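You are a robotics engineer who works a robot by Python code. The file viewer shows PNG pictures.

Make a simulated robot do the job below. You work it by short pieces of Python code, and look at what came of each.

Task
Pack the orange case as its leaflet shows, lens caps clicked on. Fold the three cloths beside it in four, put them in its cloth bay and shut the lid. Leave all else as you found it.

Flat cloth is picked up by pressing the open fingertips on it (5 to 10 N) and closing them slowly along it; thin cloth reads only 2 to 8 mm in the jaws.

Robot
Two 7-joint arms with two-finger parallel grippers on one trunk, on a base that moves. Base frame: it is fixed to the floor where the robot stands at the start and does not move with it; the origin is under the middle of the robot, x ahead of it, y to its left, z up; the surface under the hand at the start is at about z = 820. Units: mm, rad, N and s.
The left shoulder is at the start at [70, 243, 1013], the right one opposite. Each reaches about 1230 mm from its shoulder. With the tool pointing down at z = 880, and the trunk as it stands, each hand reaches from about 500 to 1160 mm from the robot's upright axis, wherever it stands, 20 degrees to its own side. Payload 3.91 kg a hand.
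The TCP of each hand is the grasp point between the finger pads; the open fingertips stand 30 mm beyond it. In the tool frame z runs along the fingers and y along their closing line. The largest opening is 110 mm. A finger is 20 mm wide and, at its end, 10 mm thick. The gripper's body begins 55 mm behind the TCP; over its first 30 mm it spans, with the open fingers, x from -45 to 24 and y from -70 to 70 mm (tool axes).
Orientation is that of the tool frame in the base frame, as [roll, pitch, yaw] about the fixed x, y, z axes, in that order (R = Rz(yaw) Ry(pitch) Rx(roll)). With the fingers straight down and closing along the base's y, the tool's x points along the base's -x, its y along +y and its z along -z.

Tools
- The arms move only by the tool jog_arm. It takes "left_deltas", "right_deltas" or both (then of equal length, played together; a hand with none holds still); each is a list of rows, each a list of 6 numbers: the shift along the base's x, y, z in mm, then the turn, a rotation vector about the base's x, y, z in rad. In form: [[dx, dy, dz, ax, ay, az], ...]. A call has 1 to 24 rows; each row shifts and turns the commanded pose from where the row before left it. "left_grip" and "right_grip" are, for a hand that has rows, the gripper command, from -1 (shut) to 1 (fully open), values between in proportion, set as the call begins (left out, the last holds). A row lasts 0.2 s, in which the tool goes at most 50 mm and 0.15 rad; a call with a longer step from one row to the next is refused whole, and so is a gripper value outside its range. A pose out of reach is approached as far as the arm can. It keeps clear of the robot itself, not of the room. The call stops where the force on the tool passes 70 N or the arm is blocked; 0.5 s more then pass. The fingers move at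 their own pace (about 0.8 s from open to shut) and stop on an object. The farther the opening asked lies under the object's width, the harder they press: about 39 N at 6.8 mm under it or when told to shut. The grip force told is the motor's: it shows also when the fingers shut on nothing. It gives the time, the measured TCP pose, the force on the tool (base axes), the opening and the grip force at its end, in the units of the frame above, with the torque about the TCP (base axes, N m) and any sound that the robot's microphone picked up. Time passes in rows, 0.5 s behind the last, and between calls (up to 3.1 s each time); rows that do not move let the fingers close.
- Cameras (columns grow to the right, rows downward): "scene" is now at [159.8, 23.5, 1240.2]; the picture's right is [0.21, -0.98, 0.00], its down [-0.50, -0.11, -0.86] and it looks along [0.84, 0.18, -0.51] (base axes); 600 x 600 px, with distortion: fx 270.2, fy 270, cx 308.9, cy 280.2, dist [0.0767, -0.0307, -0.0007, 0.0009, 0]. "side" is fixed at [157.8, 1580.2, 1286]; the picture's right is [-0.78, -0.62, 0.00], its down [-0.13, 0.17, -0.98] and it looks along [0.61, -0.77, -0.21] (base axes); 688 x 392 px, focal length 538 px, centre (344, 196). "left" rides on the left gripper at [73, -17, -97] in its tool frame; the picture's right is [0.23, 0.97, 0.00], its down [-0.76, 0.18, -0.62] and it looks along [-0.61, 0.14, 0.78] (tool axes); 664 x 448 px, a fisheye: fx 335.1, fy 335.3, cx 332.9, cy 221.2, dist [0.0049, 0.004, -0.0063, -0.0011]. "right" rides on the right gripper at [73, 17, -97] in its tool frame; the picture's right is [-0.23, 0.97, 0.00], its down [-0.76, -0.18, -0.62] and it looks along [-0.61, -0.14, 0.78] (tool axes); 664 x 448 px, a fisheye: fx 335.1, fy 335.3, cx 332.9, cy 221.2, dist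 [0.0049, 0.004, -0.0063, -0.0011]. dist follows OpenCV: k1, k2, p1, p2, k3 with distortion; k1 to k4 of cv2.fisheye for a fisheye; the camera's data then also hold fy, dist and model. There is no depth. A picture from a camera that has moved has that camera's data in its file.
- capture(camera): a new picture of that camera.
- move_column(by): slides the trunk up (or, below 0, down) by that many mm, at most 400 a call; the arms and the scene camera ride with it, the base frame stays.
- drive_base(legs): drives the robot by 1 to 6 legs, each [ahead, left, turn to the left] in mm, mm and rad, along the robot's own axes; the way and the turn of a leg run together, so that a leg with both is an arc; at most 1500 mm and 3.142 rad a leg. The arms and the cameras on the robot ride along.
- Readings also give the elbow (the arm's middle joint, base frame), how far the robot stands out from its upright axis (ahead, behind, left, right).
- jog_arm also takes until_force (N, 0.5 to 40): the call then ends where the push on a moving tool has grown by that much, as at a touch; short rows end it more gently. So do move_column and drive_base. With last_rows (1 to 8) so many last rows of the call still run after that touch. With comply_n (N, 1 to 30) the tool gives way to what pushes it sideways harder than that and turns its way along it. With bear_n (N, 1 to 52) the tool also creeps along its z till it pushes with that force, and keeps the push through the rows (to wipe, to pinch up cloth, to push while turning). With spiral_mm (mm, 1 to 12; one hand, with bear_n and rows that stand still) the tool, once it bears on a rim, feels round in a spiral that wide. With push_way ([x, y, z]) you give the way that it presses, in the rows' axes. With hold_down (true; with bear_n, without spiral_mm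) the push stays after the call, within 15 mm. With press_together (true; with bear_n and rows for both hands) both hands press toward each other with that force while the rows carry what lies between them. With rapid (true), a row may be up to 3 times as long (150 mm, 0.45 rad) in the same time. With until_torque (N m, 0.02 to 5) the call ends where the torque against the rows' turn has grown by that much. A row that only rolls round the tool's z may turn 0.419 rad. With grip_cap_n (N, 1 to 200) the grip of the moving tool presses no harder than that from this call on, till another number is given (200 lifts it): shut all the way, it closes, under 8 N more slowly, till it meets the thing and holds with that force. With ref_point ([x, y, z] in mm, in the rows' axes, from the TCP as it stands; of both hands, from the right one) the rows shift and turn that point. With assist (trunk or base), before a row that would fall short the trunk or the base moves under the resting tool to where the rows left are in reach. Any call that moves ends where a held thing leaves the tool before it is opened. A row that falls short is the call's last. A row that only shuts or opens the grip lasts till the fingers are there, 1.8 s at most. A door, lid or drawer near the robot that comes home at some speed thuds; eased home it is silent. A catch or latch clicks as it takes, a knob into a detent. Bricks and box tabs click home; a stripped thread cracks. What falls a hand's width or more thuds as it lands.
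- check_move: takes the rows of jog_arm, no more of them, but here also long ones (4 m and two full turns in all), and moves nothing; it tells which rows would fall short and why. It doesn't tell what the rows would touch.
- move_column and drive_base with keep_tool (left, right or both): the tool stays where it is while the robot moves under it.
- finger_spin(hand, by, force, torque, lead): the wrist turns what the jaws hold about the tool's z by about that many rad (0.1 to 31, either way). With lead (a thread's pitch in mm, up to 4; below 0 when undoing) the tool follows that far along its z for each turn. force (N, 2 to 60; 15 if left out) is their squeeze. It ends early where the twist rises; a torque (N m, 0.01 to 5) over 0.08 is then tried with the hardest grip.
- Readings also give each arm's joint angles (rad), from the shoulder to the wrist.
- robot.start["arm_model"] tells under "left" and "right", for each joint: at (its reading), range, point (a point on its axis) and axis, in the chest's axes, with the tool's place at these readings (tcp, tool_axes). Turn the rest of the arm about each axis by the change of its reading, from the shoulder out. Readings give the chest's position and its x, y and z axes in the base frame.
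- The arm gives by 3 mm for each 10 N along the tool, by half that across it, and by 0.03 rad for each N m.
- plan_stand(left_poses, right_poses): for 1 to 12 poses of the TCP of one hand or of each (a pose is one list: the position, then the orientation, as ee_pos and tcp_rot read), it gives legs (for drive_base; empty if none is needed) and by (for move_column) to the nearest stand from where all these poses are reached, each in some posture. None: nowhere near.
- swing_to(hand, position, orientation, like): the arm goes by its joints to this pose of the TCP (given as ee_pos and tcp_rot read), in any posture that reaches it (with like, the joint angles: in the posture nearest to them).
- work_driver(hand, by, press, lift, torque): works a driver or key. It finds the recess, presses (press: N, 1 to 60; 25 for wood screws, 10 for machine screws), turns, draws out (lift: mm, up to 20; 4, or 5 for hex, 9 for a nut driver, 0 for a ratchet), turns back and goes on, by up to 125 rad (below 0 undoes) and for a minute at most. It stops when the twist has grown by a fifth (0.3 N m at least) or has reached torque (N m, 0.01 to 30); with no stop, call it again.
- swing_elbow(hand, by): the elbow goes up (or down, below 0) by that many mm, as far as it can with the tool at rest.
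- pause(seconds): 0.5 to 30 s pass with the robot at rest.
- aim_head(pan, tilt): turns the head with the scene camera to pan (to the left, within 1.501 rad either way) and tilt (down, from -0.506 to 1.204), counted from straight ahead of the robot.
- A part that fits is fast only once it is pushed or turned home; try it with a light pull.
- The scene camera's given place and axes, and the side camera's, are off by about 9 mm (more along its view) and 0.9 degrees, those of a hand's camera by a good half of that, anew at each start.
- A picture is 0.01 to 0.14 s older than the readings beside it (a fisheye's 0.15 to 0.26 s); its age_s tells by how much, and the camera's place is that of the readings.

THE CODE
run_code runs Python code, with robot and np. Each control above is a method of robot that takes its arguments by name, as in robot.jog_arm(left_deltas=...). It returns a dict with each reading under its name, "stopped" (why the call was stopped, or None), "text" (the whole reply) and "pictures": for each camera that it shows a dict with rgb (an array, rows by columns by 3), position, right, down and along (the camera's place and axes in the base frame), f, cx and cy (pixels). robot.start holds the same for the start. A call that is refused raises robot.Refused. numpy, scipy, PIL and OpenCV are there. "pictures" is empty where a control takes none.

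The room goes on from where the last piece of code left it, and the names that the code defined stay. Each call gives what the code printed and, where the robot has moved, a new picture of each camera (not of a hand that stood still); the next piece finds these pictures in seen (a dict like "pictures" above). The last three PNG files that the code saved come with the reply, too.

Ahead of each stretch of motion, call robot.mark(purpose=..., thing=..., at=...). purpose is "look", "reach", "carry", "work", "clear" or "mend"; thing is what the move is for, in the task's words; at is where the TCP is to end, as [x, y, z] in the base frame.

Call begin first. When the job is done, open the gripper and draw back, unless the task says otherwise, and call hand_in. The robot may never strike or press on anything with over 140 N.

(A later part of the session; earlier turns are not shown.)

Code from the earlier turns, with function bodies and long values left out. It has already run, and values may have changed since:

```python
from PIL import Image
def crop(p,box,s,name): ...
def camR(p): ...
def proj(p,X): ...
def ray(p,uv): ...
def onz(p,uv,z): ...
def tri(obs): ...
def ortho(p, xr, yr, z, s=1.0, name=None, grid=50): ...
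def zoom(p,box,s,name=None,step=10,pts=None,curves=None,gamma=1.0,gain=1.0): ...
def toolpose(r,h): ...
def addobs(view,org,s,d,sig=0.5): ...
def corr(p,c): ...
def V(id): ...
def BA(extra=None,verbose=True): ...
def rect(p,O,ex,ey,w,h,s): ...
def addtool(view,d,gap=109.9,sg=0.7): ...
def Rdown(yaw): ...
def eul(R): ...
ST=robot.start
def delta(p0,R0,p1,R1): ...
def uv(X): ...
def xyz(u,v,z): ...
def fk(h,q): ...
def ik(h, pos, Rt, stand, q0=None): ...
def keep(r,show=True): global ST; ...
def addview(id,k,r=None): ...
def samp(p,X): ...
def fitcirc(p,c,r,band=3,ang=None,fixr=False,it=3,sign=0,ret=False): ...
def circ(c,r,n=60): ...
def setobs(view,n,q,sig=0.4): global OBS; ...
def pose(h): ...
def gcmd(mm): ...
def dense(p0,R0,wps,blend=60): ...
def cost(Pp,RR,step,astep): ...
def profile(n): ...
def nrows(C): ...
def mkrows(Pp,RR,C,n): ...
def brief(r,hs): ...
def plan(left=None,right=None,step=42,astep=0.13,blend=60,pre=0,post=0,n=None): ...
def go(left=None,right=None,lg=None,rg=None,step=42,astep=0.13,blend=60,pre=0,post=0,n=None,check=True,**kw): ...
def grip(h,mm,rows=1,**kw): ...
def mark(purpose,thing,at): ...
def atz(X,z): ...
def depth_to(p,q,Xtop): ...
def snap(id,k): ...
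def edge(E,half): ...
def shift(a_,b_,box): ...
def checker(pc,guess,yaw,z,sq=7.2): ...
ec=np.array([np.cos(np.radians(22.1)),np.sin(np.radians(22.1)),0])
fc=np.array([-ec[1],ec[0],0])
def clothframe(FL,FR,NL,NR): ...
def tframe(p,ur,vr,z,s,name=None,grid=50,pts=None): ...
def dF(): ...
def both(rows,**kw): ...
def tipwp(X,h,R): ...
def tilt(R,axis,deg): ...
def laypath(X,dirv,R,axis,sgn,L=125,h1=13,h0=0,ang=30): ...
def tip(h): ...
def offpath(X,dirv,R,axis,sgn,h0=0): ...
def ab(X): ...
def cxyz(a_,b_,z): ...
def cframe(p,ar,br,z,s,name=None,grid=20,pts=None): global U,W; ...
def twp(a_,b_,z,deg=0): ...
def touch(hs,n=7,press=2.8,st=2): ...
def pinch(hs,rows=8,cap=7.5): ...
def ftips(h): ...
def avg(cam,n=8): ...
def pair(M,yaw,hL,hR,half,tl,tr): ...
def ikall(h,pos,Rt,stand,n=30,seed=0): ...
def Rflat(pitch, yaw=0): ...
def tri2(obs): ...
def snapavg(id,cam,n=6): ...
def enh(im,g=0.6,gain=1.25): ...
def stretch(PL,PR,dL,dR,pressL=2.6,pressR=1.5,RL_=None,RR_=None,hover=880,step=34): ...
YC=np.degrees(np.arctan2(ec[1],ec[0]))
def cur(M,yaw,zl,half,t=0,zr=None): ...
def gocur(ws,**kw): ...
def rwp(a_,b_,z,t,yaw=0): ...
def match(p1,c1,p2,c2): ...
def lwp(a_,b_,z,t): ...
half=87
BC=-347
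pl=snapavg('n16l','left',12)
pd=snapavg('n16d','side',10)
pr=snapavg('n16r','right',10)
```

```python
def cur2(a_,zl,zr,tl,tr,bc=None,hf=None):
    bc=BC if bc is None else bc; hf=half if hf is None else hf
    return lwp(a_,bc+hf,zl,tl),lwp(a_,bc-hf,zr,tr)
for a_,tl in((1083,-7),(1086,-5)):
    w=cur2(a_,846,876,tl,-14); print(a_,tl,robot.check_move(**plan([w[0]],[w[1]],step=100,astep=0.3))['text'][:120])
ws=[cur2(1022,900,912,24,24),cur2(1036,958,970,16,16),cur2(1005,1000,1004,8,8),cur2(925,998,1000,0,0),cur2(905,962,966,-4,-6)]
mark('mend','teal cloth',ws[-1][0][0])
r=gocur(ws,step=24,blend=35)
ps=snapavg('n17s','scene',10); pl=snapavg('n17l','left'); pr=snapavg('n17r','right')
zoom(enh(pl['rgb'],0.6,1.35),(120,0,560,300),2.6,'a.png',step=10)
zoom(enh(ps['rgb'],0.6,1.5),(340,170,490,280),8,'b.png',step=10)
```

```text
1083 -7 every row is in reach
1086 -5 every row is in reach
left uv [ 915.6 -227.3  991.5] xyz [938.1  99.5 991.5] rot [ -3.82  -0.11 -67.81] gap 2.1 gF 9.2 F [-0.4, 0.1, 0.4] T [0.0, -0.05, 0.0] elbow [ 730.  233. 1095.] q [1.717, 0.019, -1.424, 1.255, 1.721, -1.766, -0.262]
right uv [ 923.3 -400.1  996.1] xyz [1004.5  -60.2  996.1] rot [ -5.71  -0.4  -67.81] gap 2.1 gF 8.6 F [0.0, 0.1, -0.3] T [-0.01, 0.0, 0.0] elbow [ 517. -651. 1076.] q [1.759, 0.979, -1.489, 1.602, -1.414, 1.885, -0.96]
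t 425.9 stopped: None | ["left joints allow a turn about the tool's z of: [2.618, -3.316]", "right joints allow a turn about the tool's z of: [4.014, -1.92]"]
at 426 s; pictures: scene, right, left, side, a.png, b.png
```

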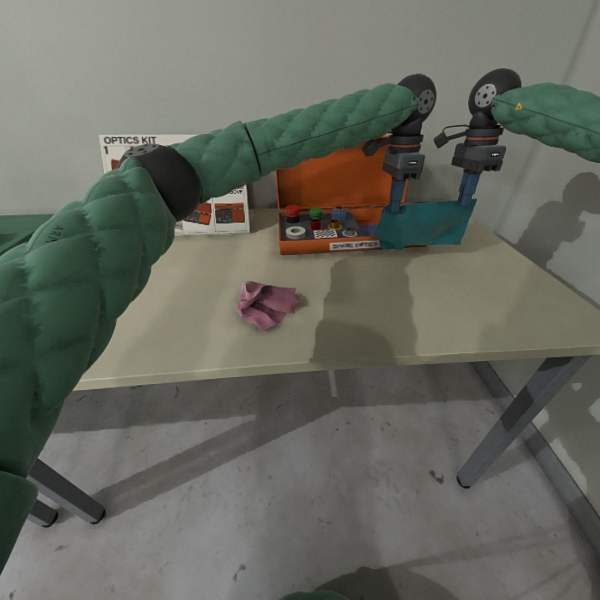

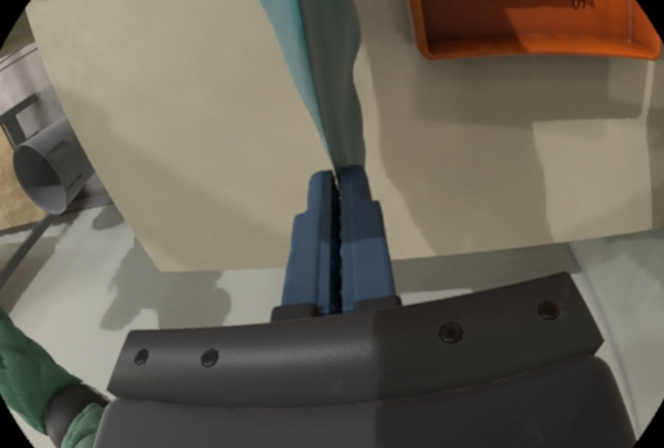

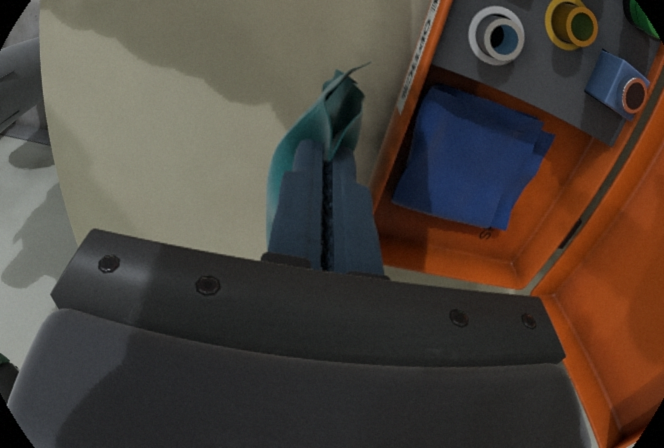

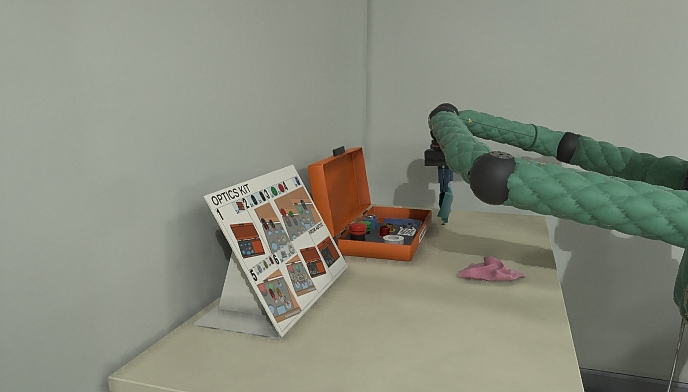

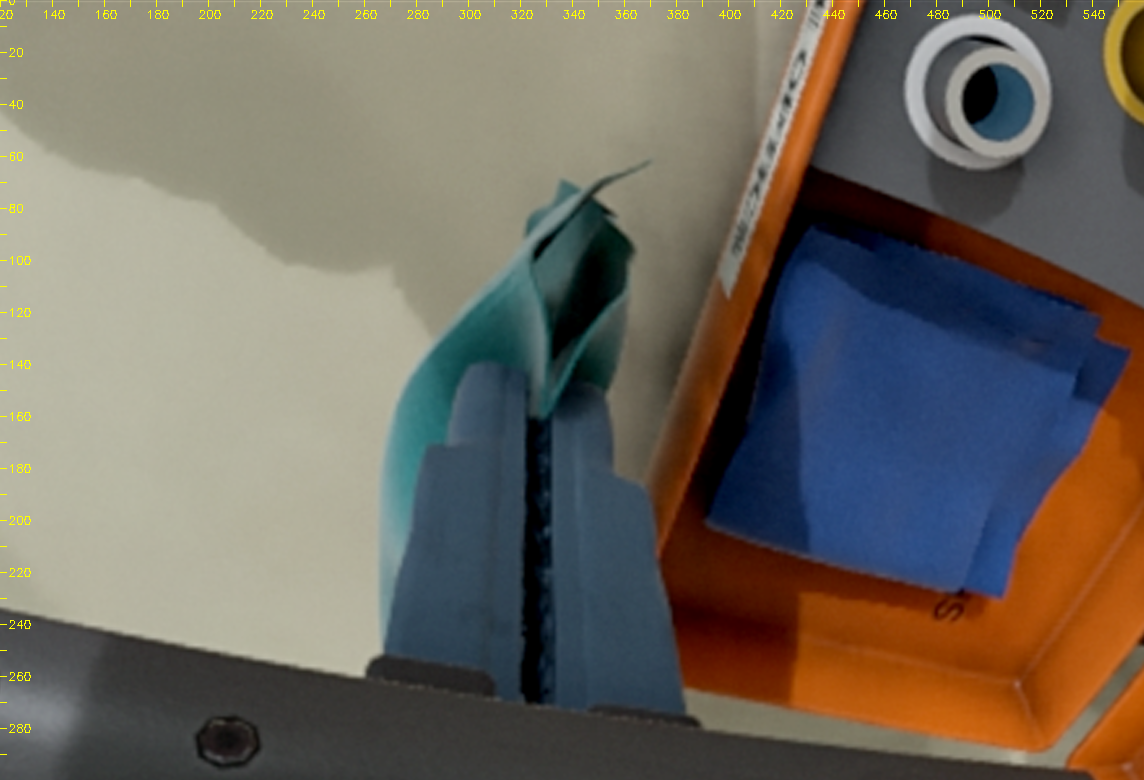

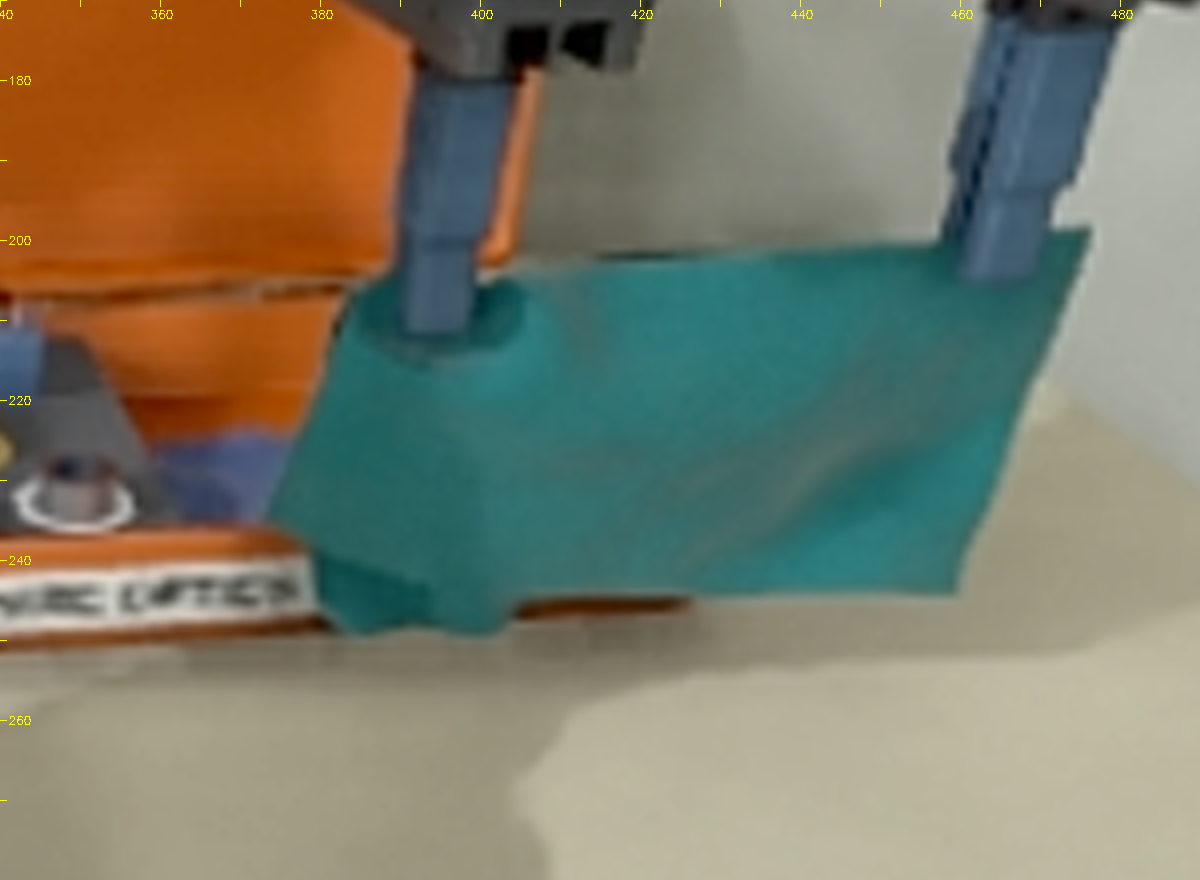

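```python
BC=-349
ws=[cur2(935,944,948,-6,-10),cur2(985,930,938,-7,-14),cur2(1035,902,912,-7,-14),cur2(1070,877,889,-7,-14),cur2(1083,862,877,-7,-14)]
mark('carry','teal cloth',ws[-1][0][0])
r=gocur(ws,step=16,blend=20)
ps=snapavg('n18s','scene',10); pl=snapavg('n18l','left',10); pr=snapavg('n18r','right',10)
ims=[enh(cframe(p,(930,1160),(-490,-200),z_,2.3,None,grid=20),0.65,1.3) for p,z_ in((pl,842),(pr,864))]
Image.fromarray(np.hstack(ims)).save('a.png')
zoom(enh(ps['rgb'],0.6,1.5),(340,190,460,260),10,'b.png',step=10)
zoom(enh(pl['rgb'],0.55,1.45),(110,20,430,280),3.8,'c.png',step=10)
```

```text
left uv [1095.3 -221.3  892. ] xyz [1104.9  166.7  892. ] rot [ -7.14   0.   -67.81] gap 2.1 gF 8.9 F [-0.1, -0.2, 0.4] T [0.04, -0.04, -0.01] elbow [ 705.   82. 1060.] q [1.67, -0.267, -1.602, 0.44, 1.744, -1.712, -0.812]
right uv [1105.  -395.4  906. ] xyz [1173.6    6.4  906. ] rot [-14.01   0.   -67.81] gap 2.1 gF 8.3 F [0.0, 0.1, -0.1] T [-0.01, 0.0, 0.0] elbow [ 651. -505. 1079.] q [1.73, 0.613, -1.705, 0.93, -1.382, 1.84, -1.292]
t 430.2 stopped: None | ["left joints allow a turn about the tool's z of: [0.0, -3.84]", "right joints allow a turn about the tool's z of: [4.363, -1.571]"]
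at 430 s; pictures: scene, right, left, side, a.png, b.png, c.png
```

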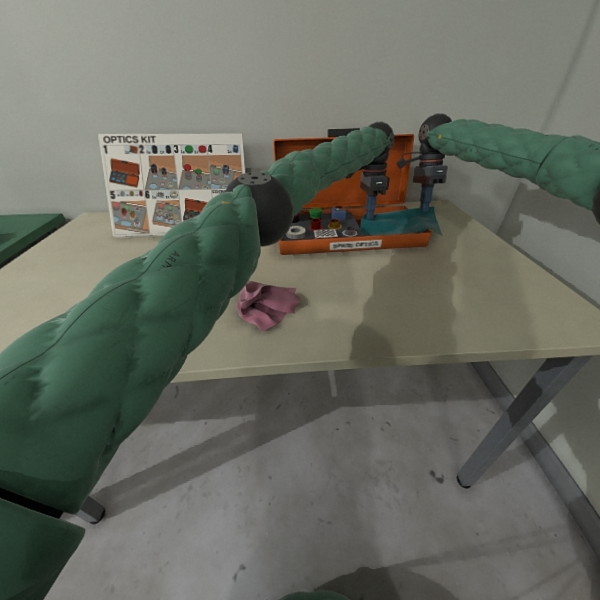

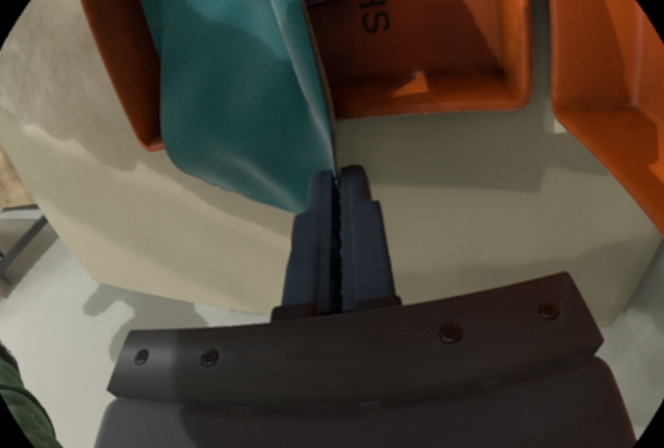

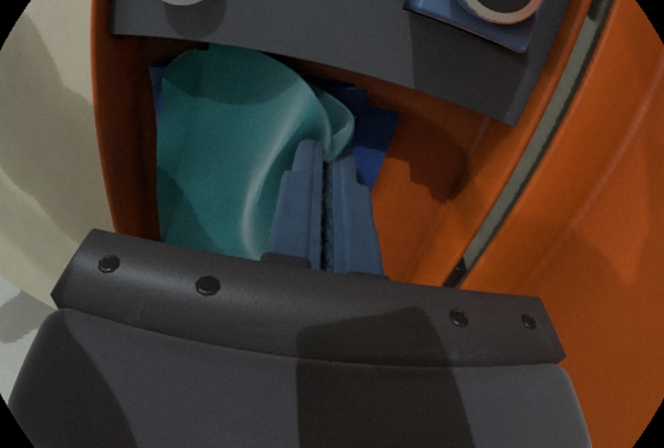

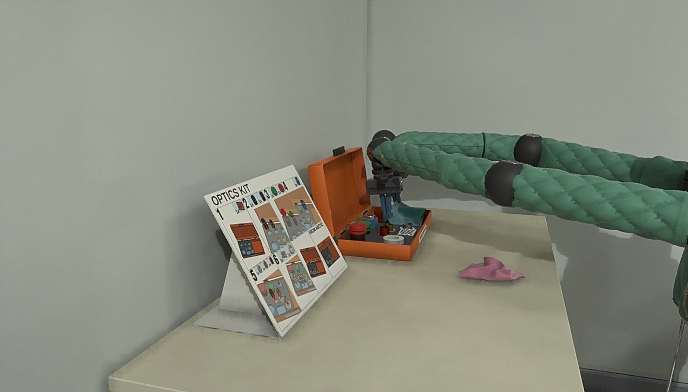

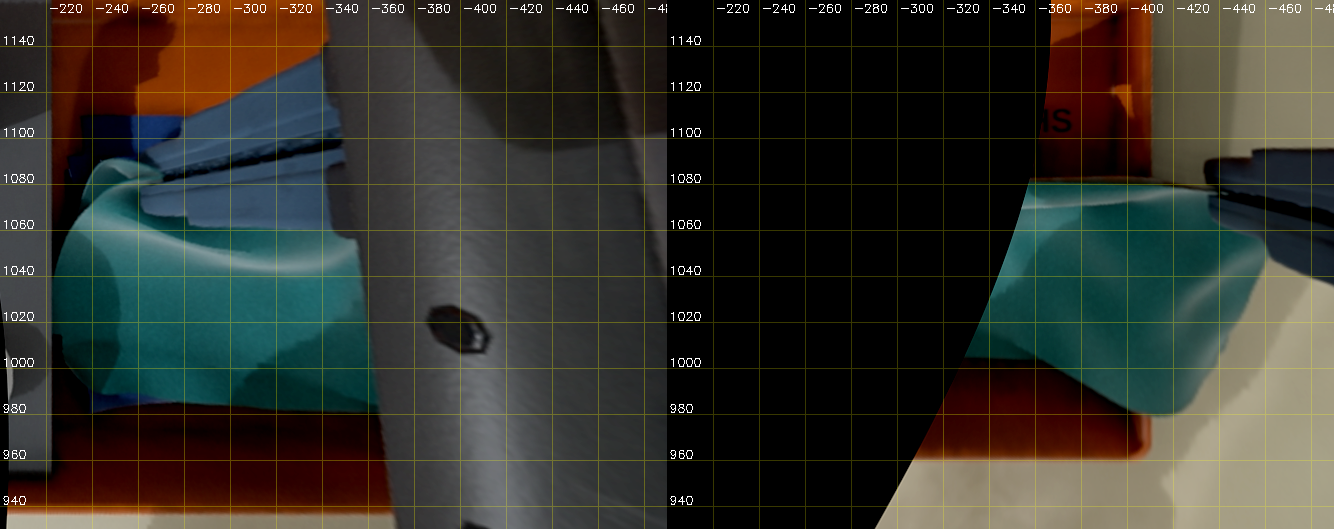

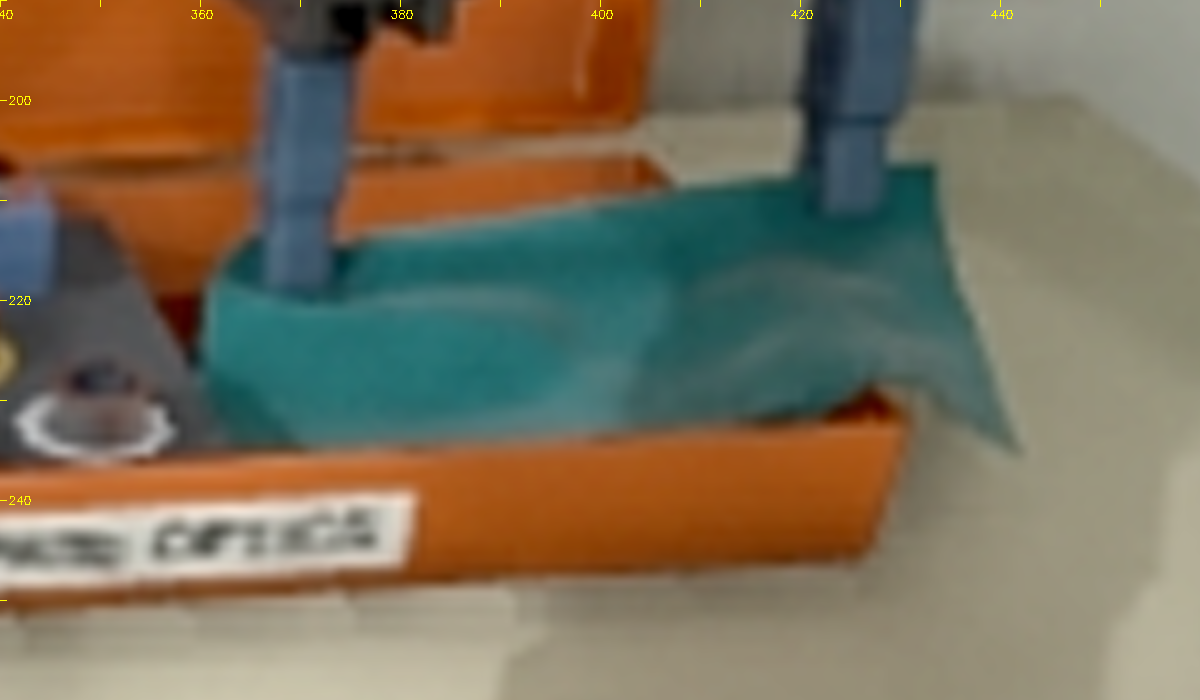

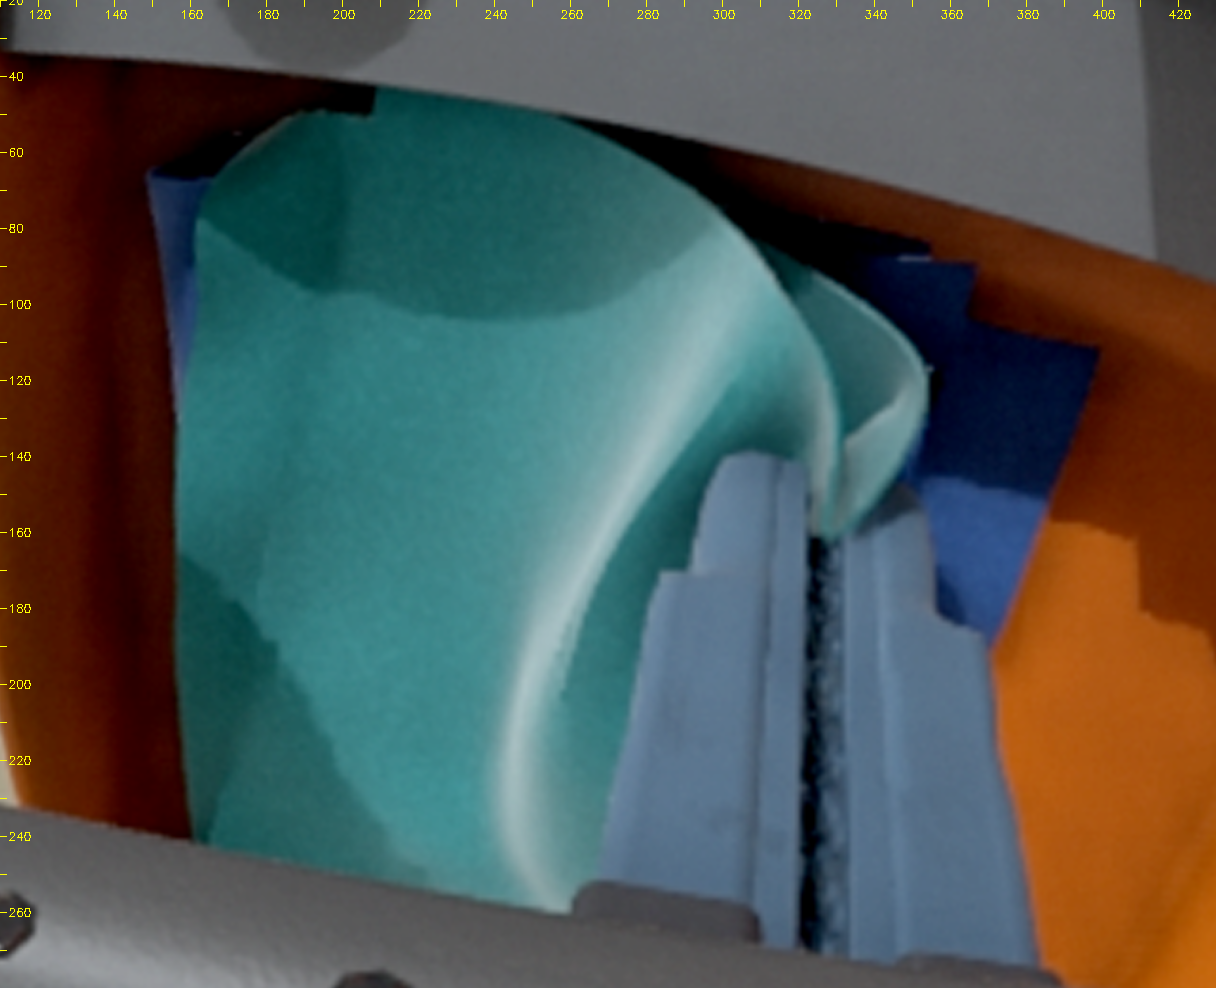

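```python
wv=rwp(1046,-492,912,48,-3)
mark('reach','teal cloth',wv[0])
grip('right',18,1,grip_cap_n=200)
p0,R0=pose('right')
wp=[(p0+cxyz(14,0,30),R0),(cxyz(1080,-465,965),tilt(Rdown(np.radians(-40)),ec,10)),(cxyz(1055,-505,962),tilt(Rdown(np.radians(0)),ec,32)),wv]
r=go(right=wp[:1],step=16)
r=go(right=wp[1:],rg=50,step=36,astep=0.14,blend=30)
ps=snapavg('n19s','scene',12); pl=snapavg('n19l','left',8); pr=snapavg('n19r','right',10)
zoom(enh(ps['rgb'],0.6,1.5),(340,190,460,260),10,'b.png',step=10)
zoom(enh(pr['rgb'],0.6,1.35),(200,0,560,260),3.4,'a.png',step=10)
```

```text
right uv [1105.4 -395.8  905.8] xyz [1174.1    6.1  905.8] rot [-14.13   0.11 -67.81] gap 18.2 gF 0.0 F [0.0, 0.2, -0.1] T [-0.04, 0.0, 0.0] elbow [ 651. -504. 1079.] q [1.73, 0.611, -1.705, 0.927, -1.381, 1.84, -1.293]
t 431.3 stopped: None | ["right joints allow a turn about the tool's z of: [4.363, -1.571]"]
right uv [1119.3 -396.2  935.9] xyz [1187.3   10.5  935.9] rot [-14.13   0.11 -67.81] gap 18.2 gF 0.1 F [0.1, -0.2, -0.2] T [0.02, 0.02, -0.01] elbow [ 662. -483. 1092.] q [1.752, 0.567, -1.7, 0.838, -1.384, 1.876, -1.335]
t 432.6 stopped: None | ["right joints allow a turn about the tool's z of: [4.363, -1.571]"]
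right uv [1062.6 -474.9  932.7] xyz [1160.9  -82.8  932.7] rot [47.88 -0.11 19.17] gap 50.0 gF 0.2 F [0.4, -0.8, -0.1] T [0.12, 0.03, -0.04] elbow [ 554. -626.  992.] q [1.487, 0.902, -1.264, 1.037, -0.918, 1.593, -2.937]
t 436.2 stopped: None | ["right joints allow a turn about the tool's z of: [6.283, 0.0]"]
at 436 s; pictures: scene, right, side, b.png, a.png
```

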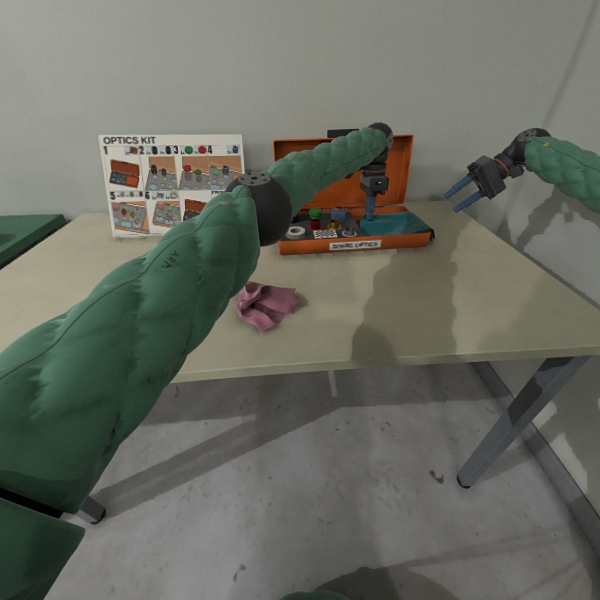

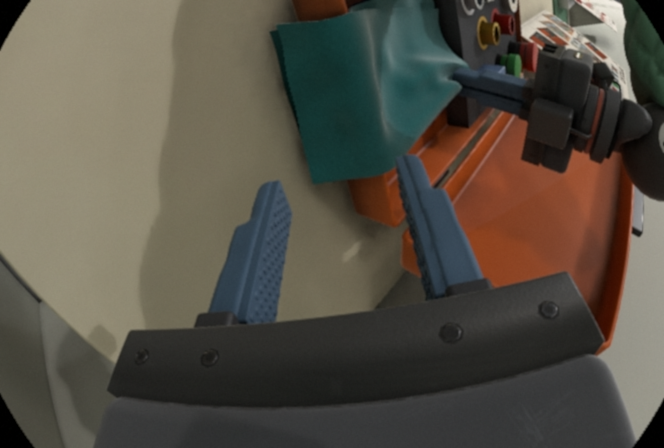

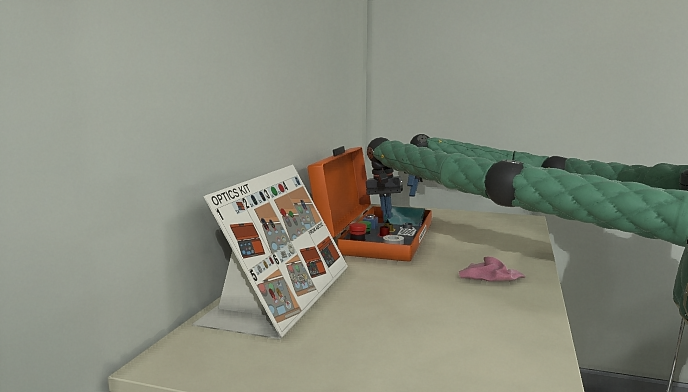

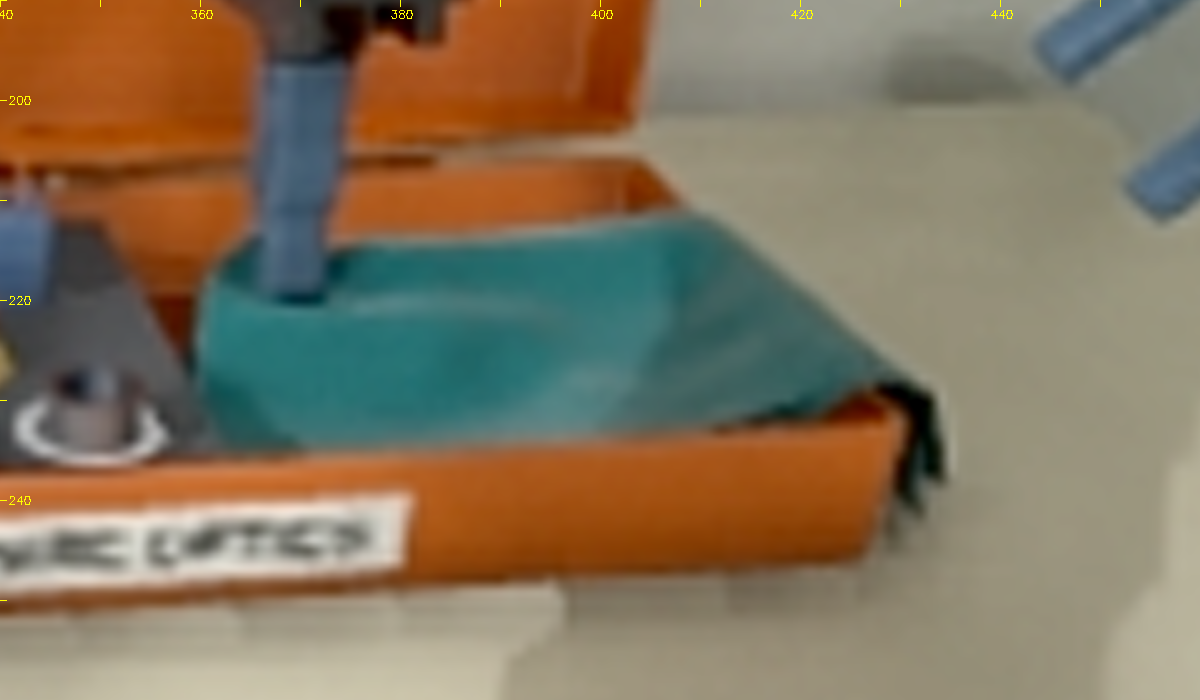

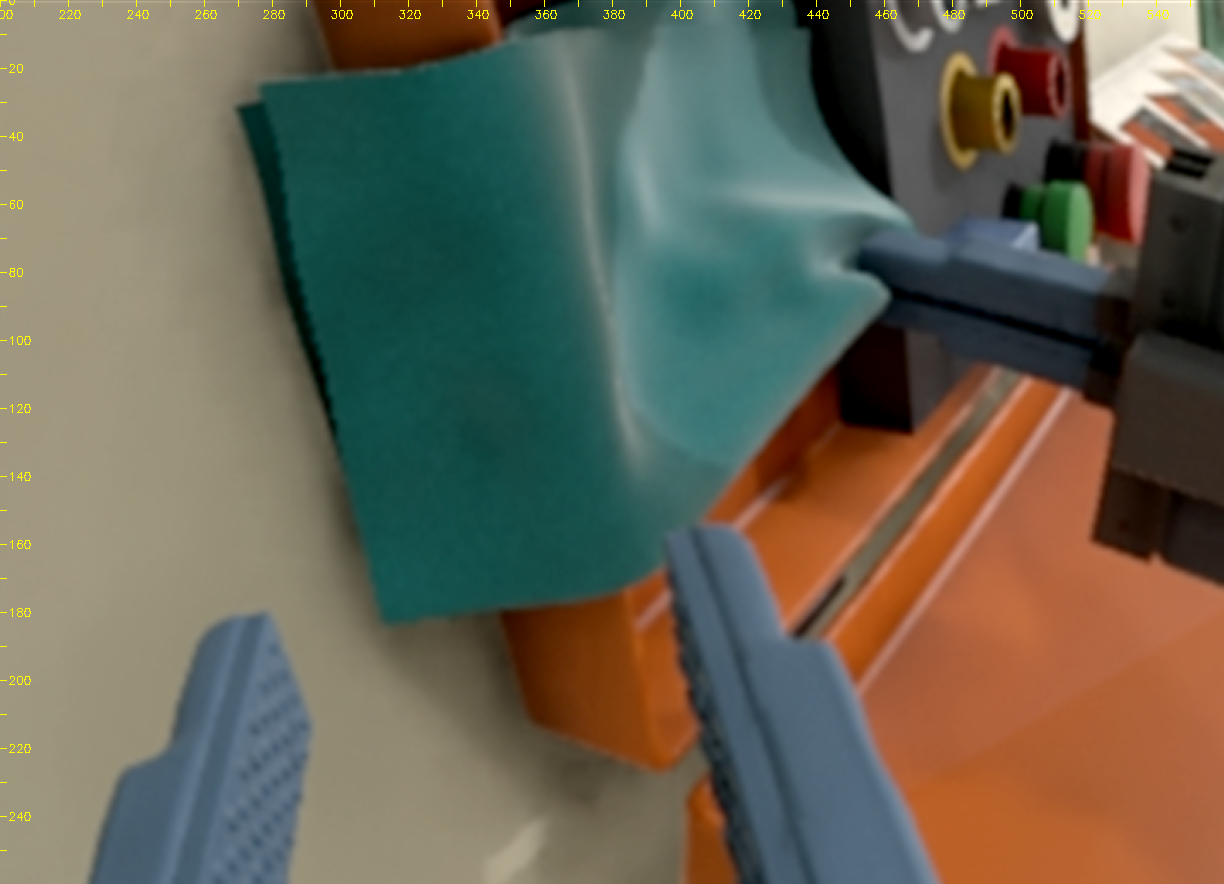

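```python
w1=lwp(1090,-261,851,-2)
mark('carry','teal cloth',w1[0])
r=go(left=[w1],step=10)
grip('left',18,1,grip_cap_n=200)
def lwp2(a_,b_,z,t,tl):
    R=tilt(lwp(0,0,0,t)[1],ec,-tl); return (cxyz(a_,b_,z)-30*R[:,2],R)
w3=lwp2(1040,-362,892,0,18)
print(w3[1][:,2]@fc)
mark('work','teal cloth',lwp2(1040,-378,833,0,20)[0])
r=go(left=[lwp(1097,-261,890,4)],step=16)
r=go(left=[lwp2(1070,-310,905,2,10),w3],lg=46,step=30,blend=25)
ps=snapavg('n20s','scene',12); pl=snapavg('n20l','left',8); pr=snapavg('n20r','right',10)
zoom(enh(ps['rgb'],0.6,1.5),(340,190,460,260),10,'b.png',step=10)
Image.fromarray(enh(cframe(pl,(950,1160),(-430,-200),840,4,None,grid=20),0.6,1.35)).save('a.png')
```

```text
left uv [1100.  -220.3  881.2] xyz [1109.   169.2  881.2] rot [ -2.1    0.29 -67.81] gap 2.1 gF 8.0 F [-0.1, -0.3, 0.4] T [0.03, -0.01, 0.0] elbow [ 713.  108. 1059.] q [1.667, -0.218, -1.621, 0.553, 1.7, -1.63, -0.756]
t 437.2 stopped: None | ["left joints allow a turn about the tool's z of: [2.094, -3.84]"]
left uv [1100.2 -220.2  880.6] xyz [1109.2  169.4  880.6] rot [ -2.21   0.4  -67.81] gap 18.2 gF 0.1 F [-0.2, -0.1, 0.3] T [0.02, -0.02, -0.01] elbow [ 712.  107. 1059.] q [1.665, -0.22, -1.621, 0.548, 1.7, -1.632, -0.759]
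t 437.7 stopped: None | ["left joints allow a turn about the tool's z of: [2.094, -3.84]"]
-0.30901699437494745
left uv [1103.4 -221.7  920.2] xyz [1112.7  169.1  920.2] rot [  4.22  -0.23 -68.1 ] gap 18.2 gF 0.1 F [-0.6, -0.1, 0.4] T [0.03, -0.08, -0.02] elbow [ 716.  130. 1084.] q [1.71, -0.175, -1.613, 0.656, 1.648, -1.578, -0.702]
t 439.6 stopped: None | ["left joints allow a turn about the tool's z of: [2.094, -3.665]"]
left uv [1052.5 -314.2  920.6] xyz [1096.5   64.7  920.6] rot [  0.32 -17.82 -67.81] gap 46.2 gF 0.1 F [-0.8, 0.7, 0.8] T [-0.06, -0.08, 0.03] elbow [ 719.  134. 1060.] q [1.658, -0.168, -1.491, 0.78, 1.745, -1.403, -0.583]
t 441.1 stopped: None | ["left joints allow a turn about the tool's z of: [2.269, -3.665]"]
at 441 s; pictures: scene, left, side, b.png, a.png
```

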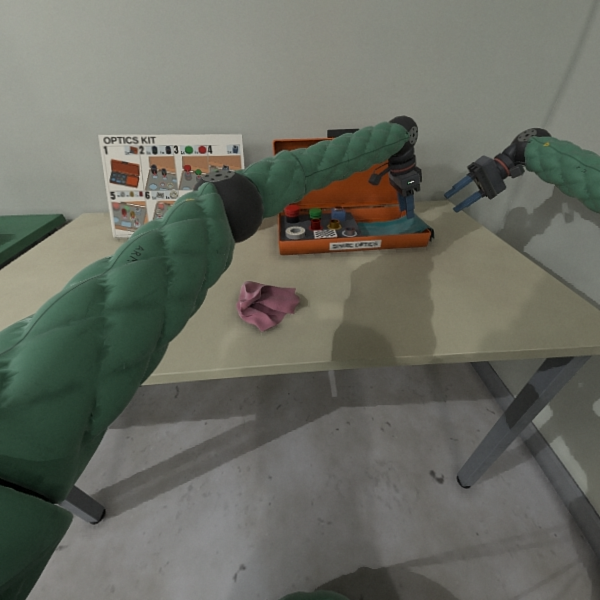

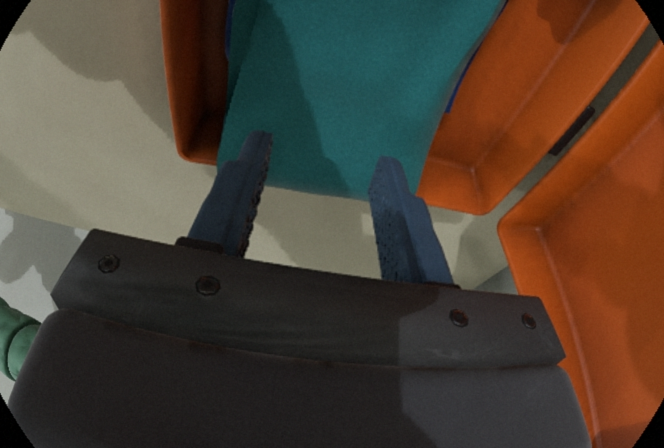

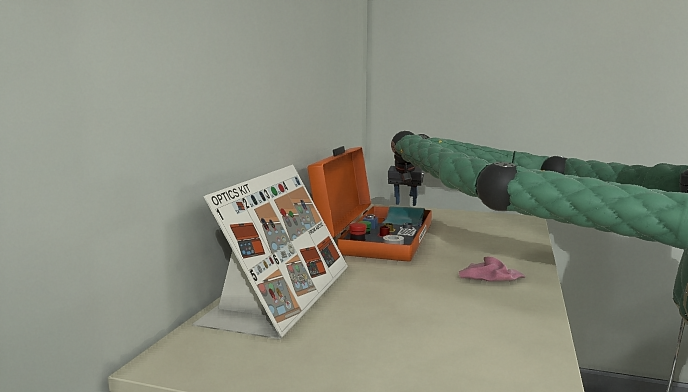

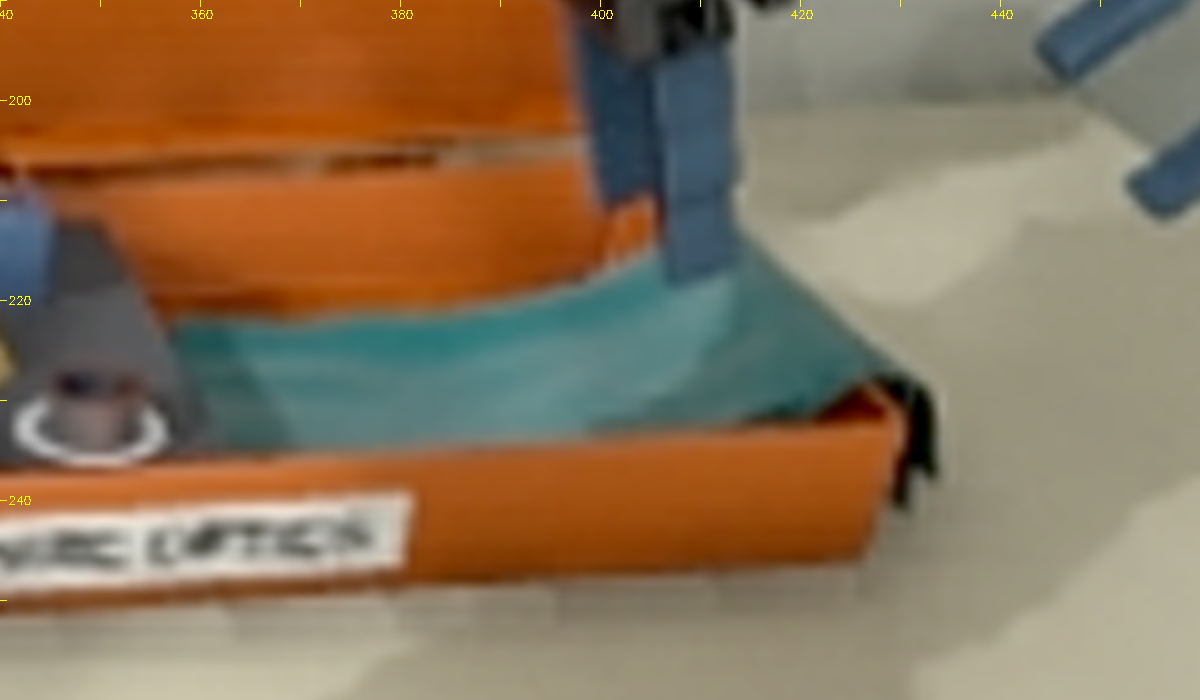

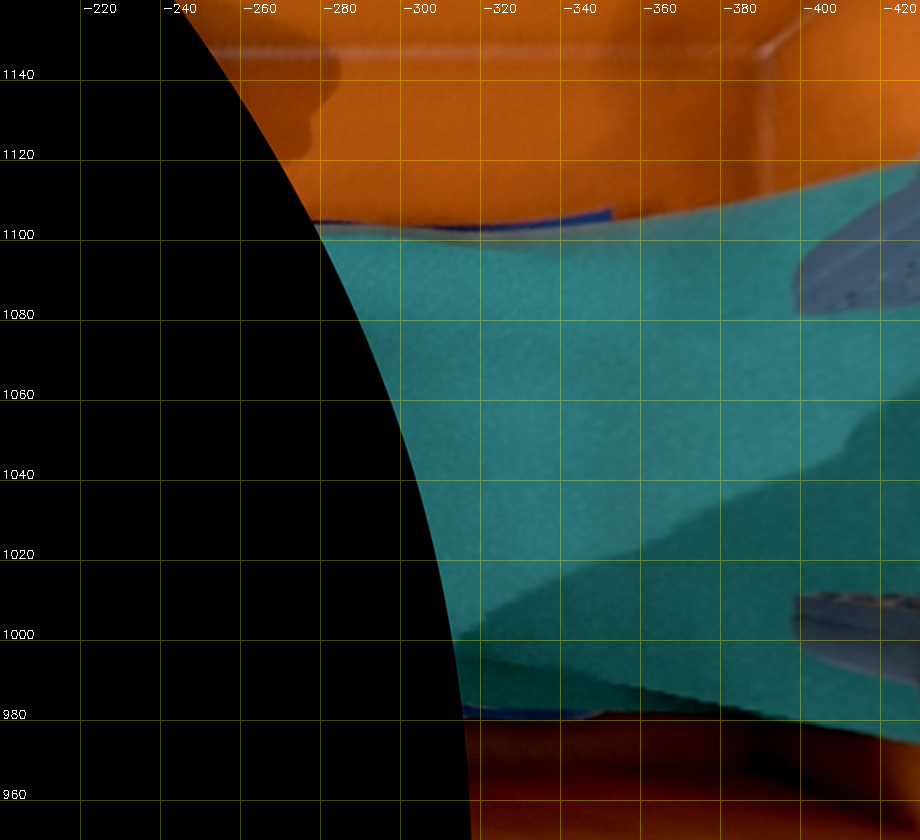

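```python
r=go(left=[lwp2(1042,-378,862,0,20),lwp2(1042,-384,843,0,20)],step=16,blend=8)
r=touch(['left'],n=7,press=0.6,st=1.8); print(ab(tip('left')))
ps=snapavg('n21s','scene',12); pl=snapavg('n21l','left',8); pr=snapavg('n21r','right',10)
zoom(enh(ps['rgb'],0.6,1.5),(350,195,460,255),11,'b.png',step=5)
zoom(enh(pr['rgb'],0.6,1.35),(240,0,500,220),4.4,'a.png',step=10)
```

```text
left uv [1055.3 -335.7  871. ] xyz [1106.5   45.5  871. ] rot [ -0.32 -20.23 -67.99] gap 46.2 gF 0.0 F [-0.6, 0.2, 0.6] T [0.03, -0.04, 0.02] elbow [ 716.  115. 1032.] q [1.607, -0.202, -1.508, 0.73, 1.752, -1.335, -0.62]
t 442.4 stopped: None | ["left joints allow a turn about the tool's z of: [2.269, -3.665]"]
left uv [1054.6 -335.2  858.7] xyz [1105.7   45.7  858.7] rot [ -0.32 -20.23 -67.99] gap 46.2 gF 0.1 F [0.2, 0.3, 1.3] T [0.0, 0.0, -0.01] elbow [ 717.  117. 1024.] q [1.592, -0.201, -1.508, 0.737, 1.74, -1.326, -0.618]
t 445.1 stopped: stopped in row 9 (left hand): the force on the tool changed by as much as was asked; the commanded pose now lies on the row's line, as far along as the tool got | ["left joints allow a turn about the tool's z of: [2.269, -3.665]", "stopped in row 9 (left hand): the force on the tool changed by as much as was asked; the commanded pose now lies on the row's line, as far along as the tool got"]
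[1041.47 -384.02  830.55]
at 445 s; pictures: scene, left, side, b.png, a.png
```

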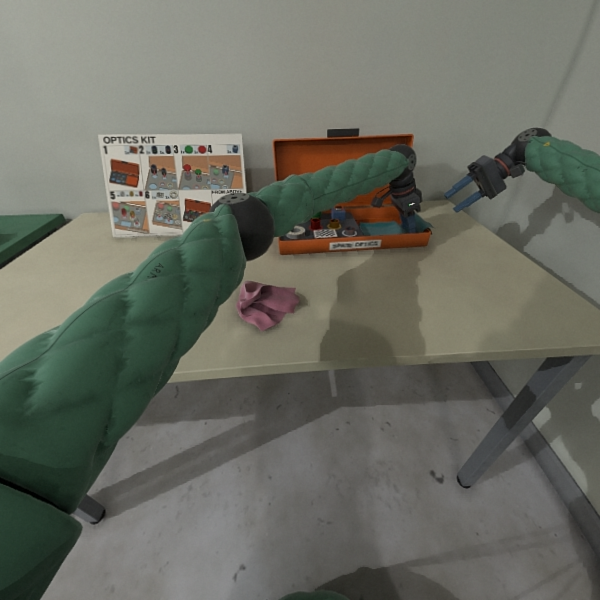

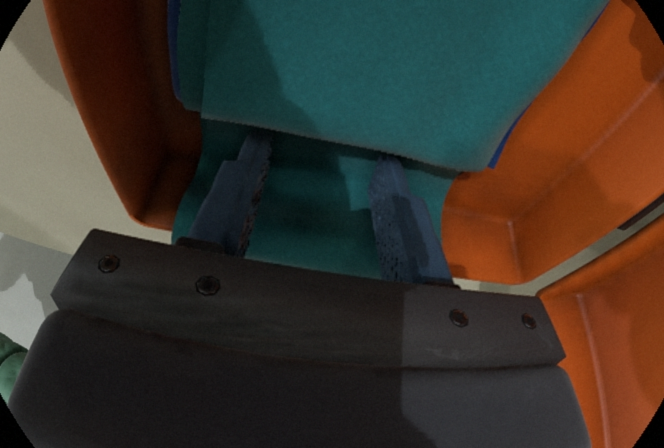

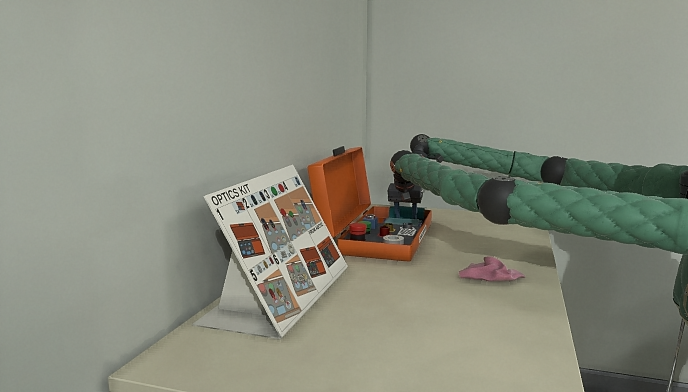

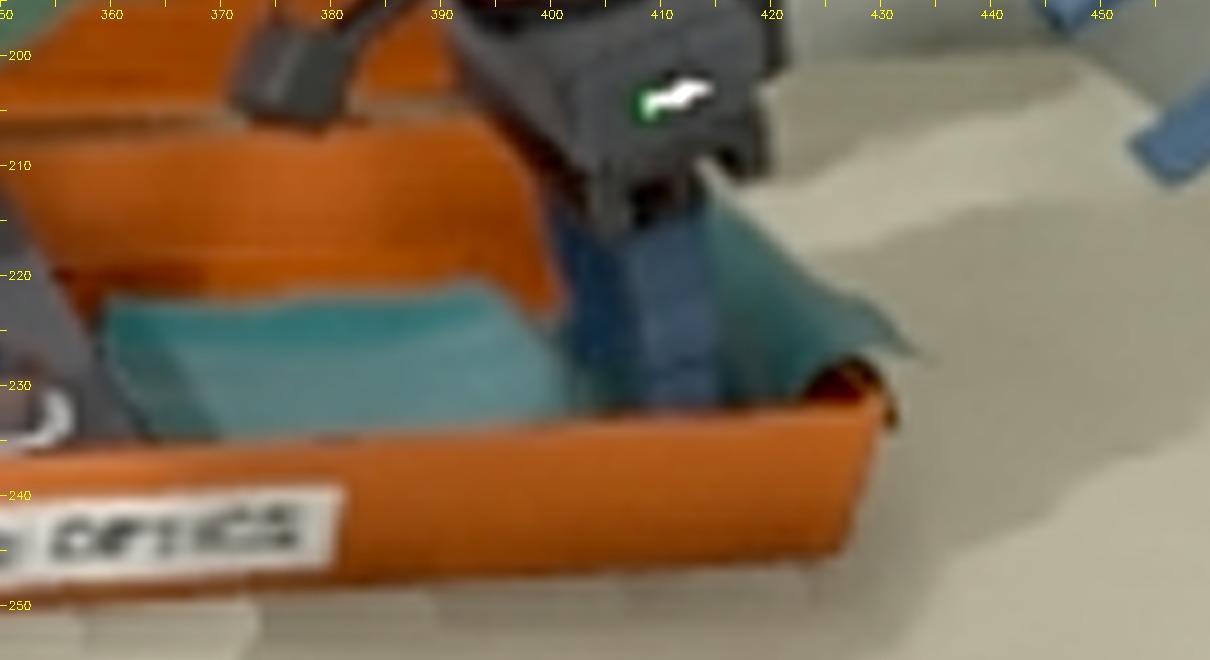

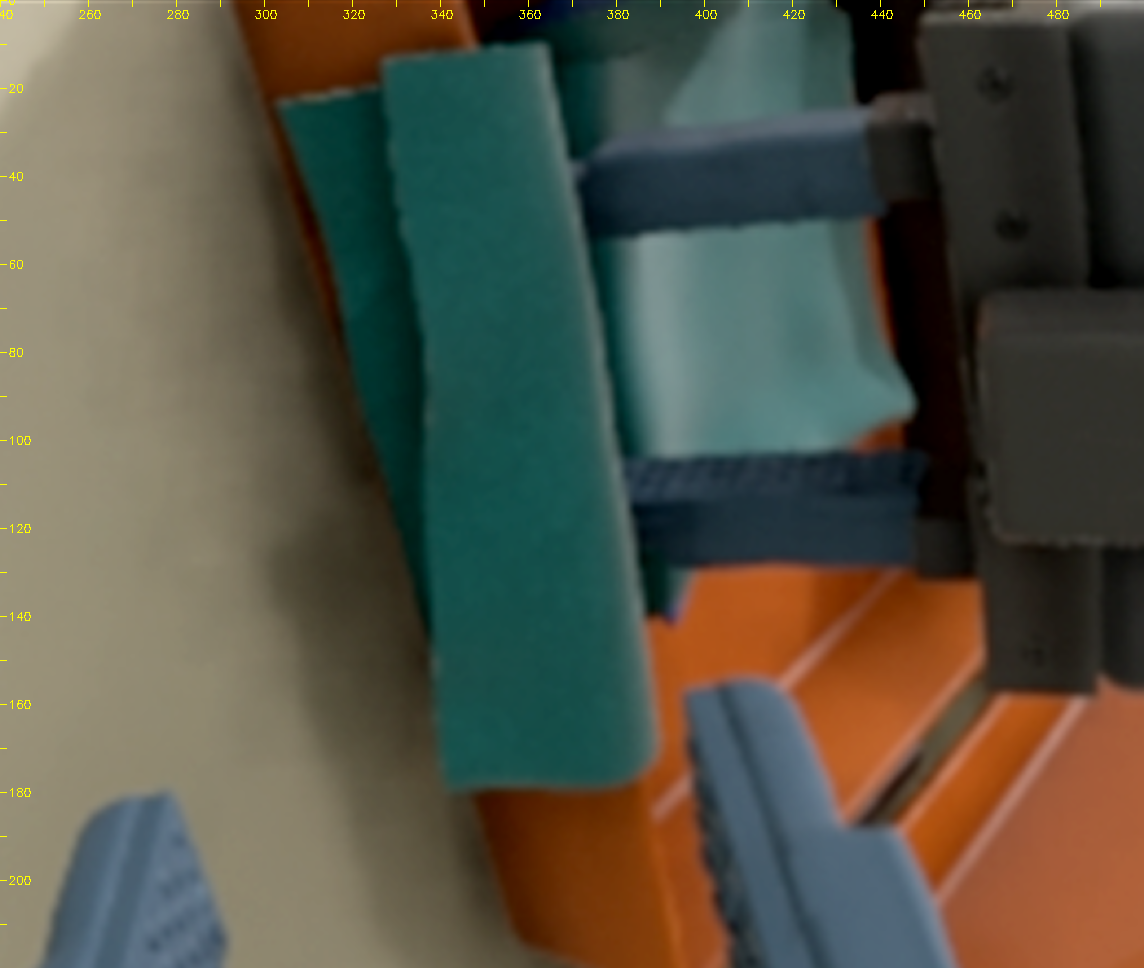

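```python
for nm,o in [('up near',[(pr,(327,13.5)),(ps,(433.5,227.5))]),('low near',[(pr,(303,23.5)),(ps,(431.5,234.5))]),('rim near',[(pr,(347,10)),(ps,(428,228))])]:
    X,er=tri2(o); print(nm,ab(X).round(1),er)
def onb(p,q,b_):
    d_=ray(p,np.array([q],float))[0]; t=(b_-p['position']@fc)/(d_@fc); return p['position']+t*d_
for nm,q in [('low',(316,65)),('low',(323,95)),('low',(330,118)),('low',(337,142)),('up',(336,70)),('up',(337,115)),('tube end',(341,179)),('crest',(379,100))]:
    print(nm,q,[ab(onb(pr,q,b_)).round(0).tolist() for b_ in(-410,-418,-426,-434)])
print(ab(pr['position']))
print('rim line',[ab(onb(pr,q,-407)).round(1) for q in [(346,8),(387,185),(391,210)]],'foot',[ab(onb(pr,q,-407)).round(1) for q in [(294,2),(349,185)]])
```

```text
up near [ 979.3 -422.7  866.4] [0.2, 0.2]
low near [ 982.  -423.5  843.5] [1.0, 1.0]
rim near [ 980.5 -406.5  866.3] [0.9, 0.9]
low (316, 65) [[1016.0, -410.0, 830.0], [1013.0, -418.0, 839.0], [1011.0, -426.0, 848.0], [1008.0, -434.0, 857.0]]
low (323, 95) [[1040.0, -410.0, 827.0], [1036.0, -418.0, 837.0], [1032.0, -426.0, 846.0], [1028.0, -434.0, 855.0]]
low (330, 118) [[1059.0, -410.0, 828.0], [1055.0, -418.0, 837.0], [1050.0, -426.0, 846.0], [1045.0, -434.0, 855.0]]
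low (337, 142) [[1081.0, -410.0, 827.0], [1075.0, -418.0, 837.0], [1069.0, -426.0, 846.0], [1063.0, -434.0, 855.0]]
up (336, 70) [[1020.0, -410.0, 848.0], [1017.0, -418.0, 856.0], [1014.0, -426.0, 864.0], [1011.0, -434.0, 872.0]]
up (337, 115) [[1056.0, -410.0, 836.0], [1051.0, -418.0, 845.0], [1047.0, -426.0, 853.0], [1042.0, -434.0, 862.0]]
tube end (341, 179) [[1120.0, -410.0, 819.0], [1112.0, -418.0, 828.0], [1104.0, -426.0, 838.0], [1096.0, -434.0, 847.0]]
crest (379, 100) [[1041.0, -410.0, 878.0], [1037.0, -418.0, 885.0], [1033.0, -426.0, 891.0], [1029.0, -434.0, 898.0]]
[ 961.58 -568.3  1007.65]
rim line [array([ 979.6, -407. ,  867.4]), array([1115. , -407. ,  866.8]), array([1141.3, -407. ,  865.8])] foot [array([ 968.2, -407. ,  824.1]), array([1127.4, -407. ,  823.4])]
at 445 s; pictures: none, as the robot has not moved
```

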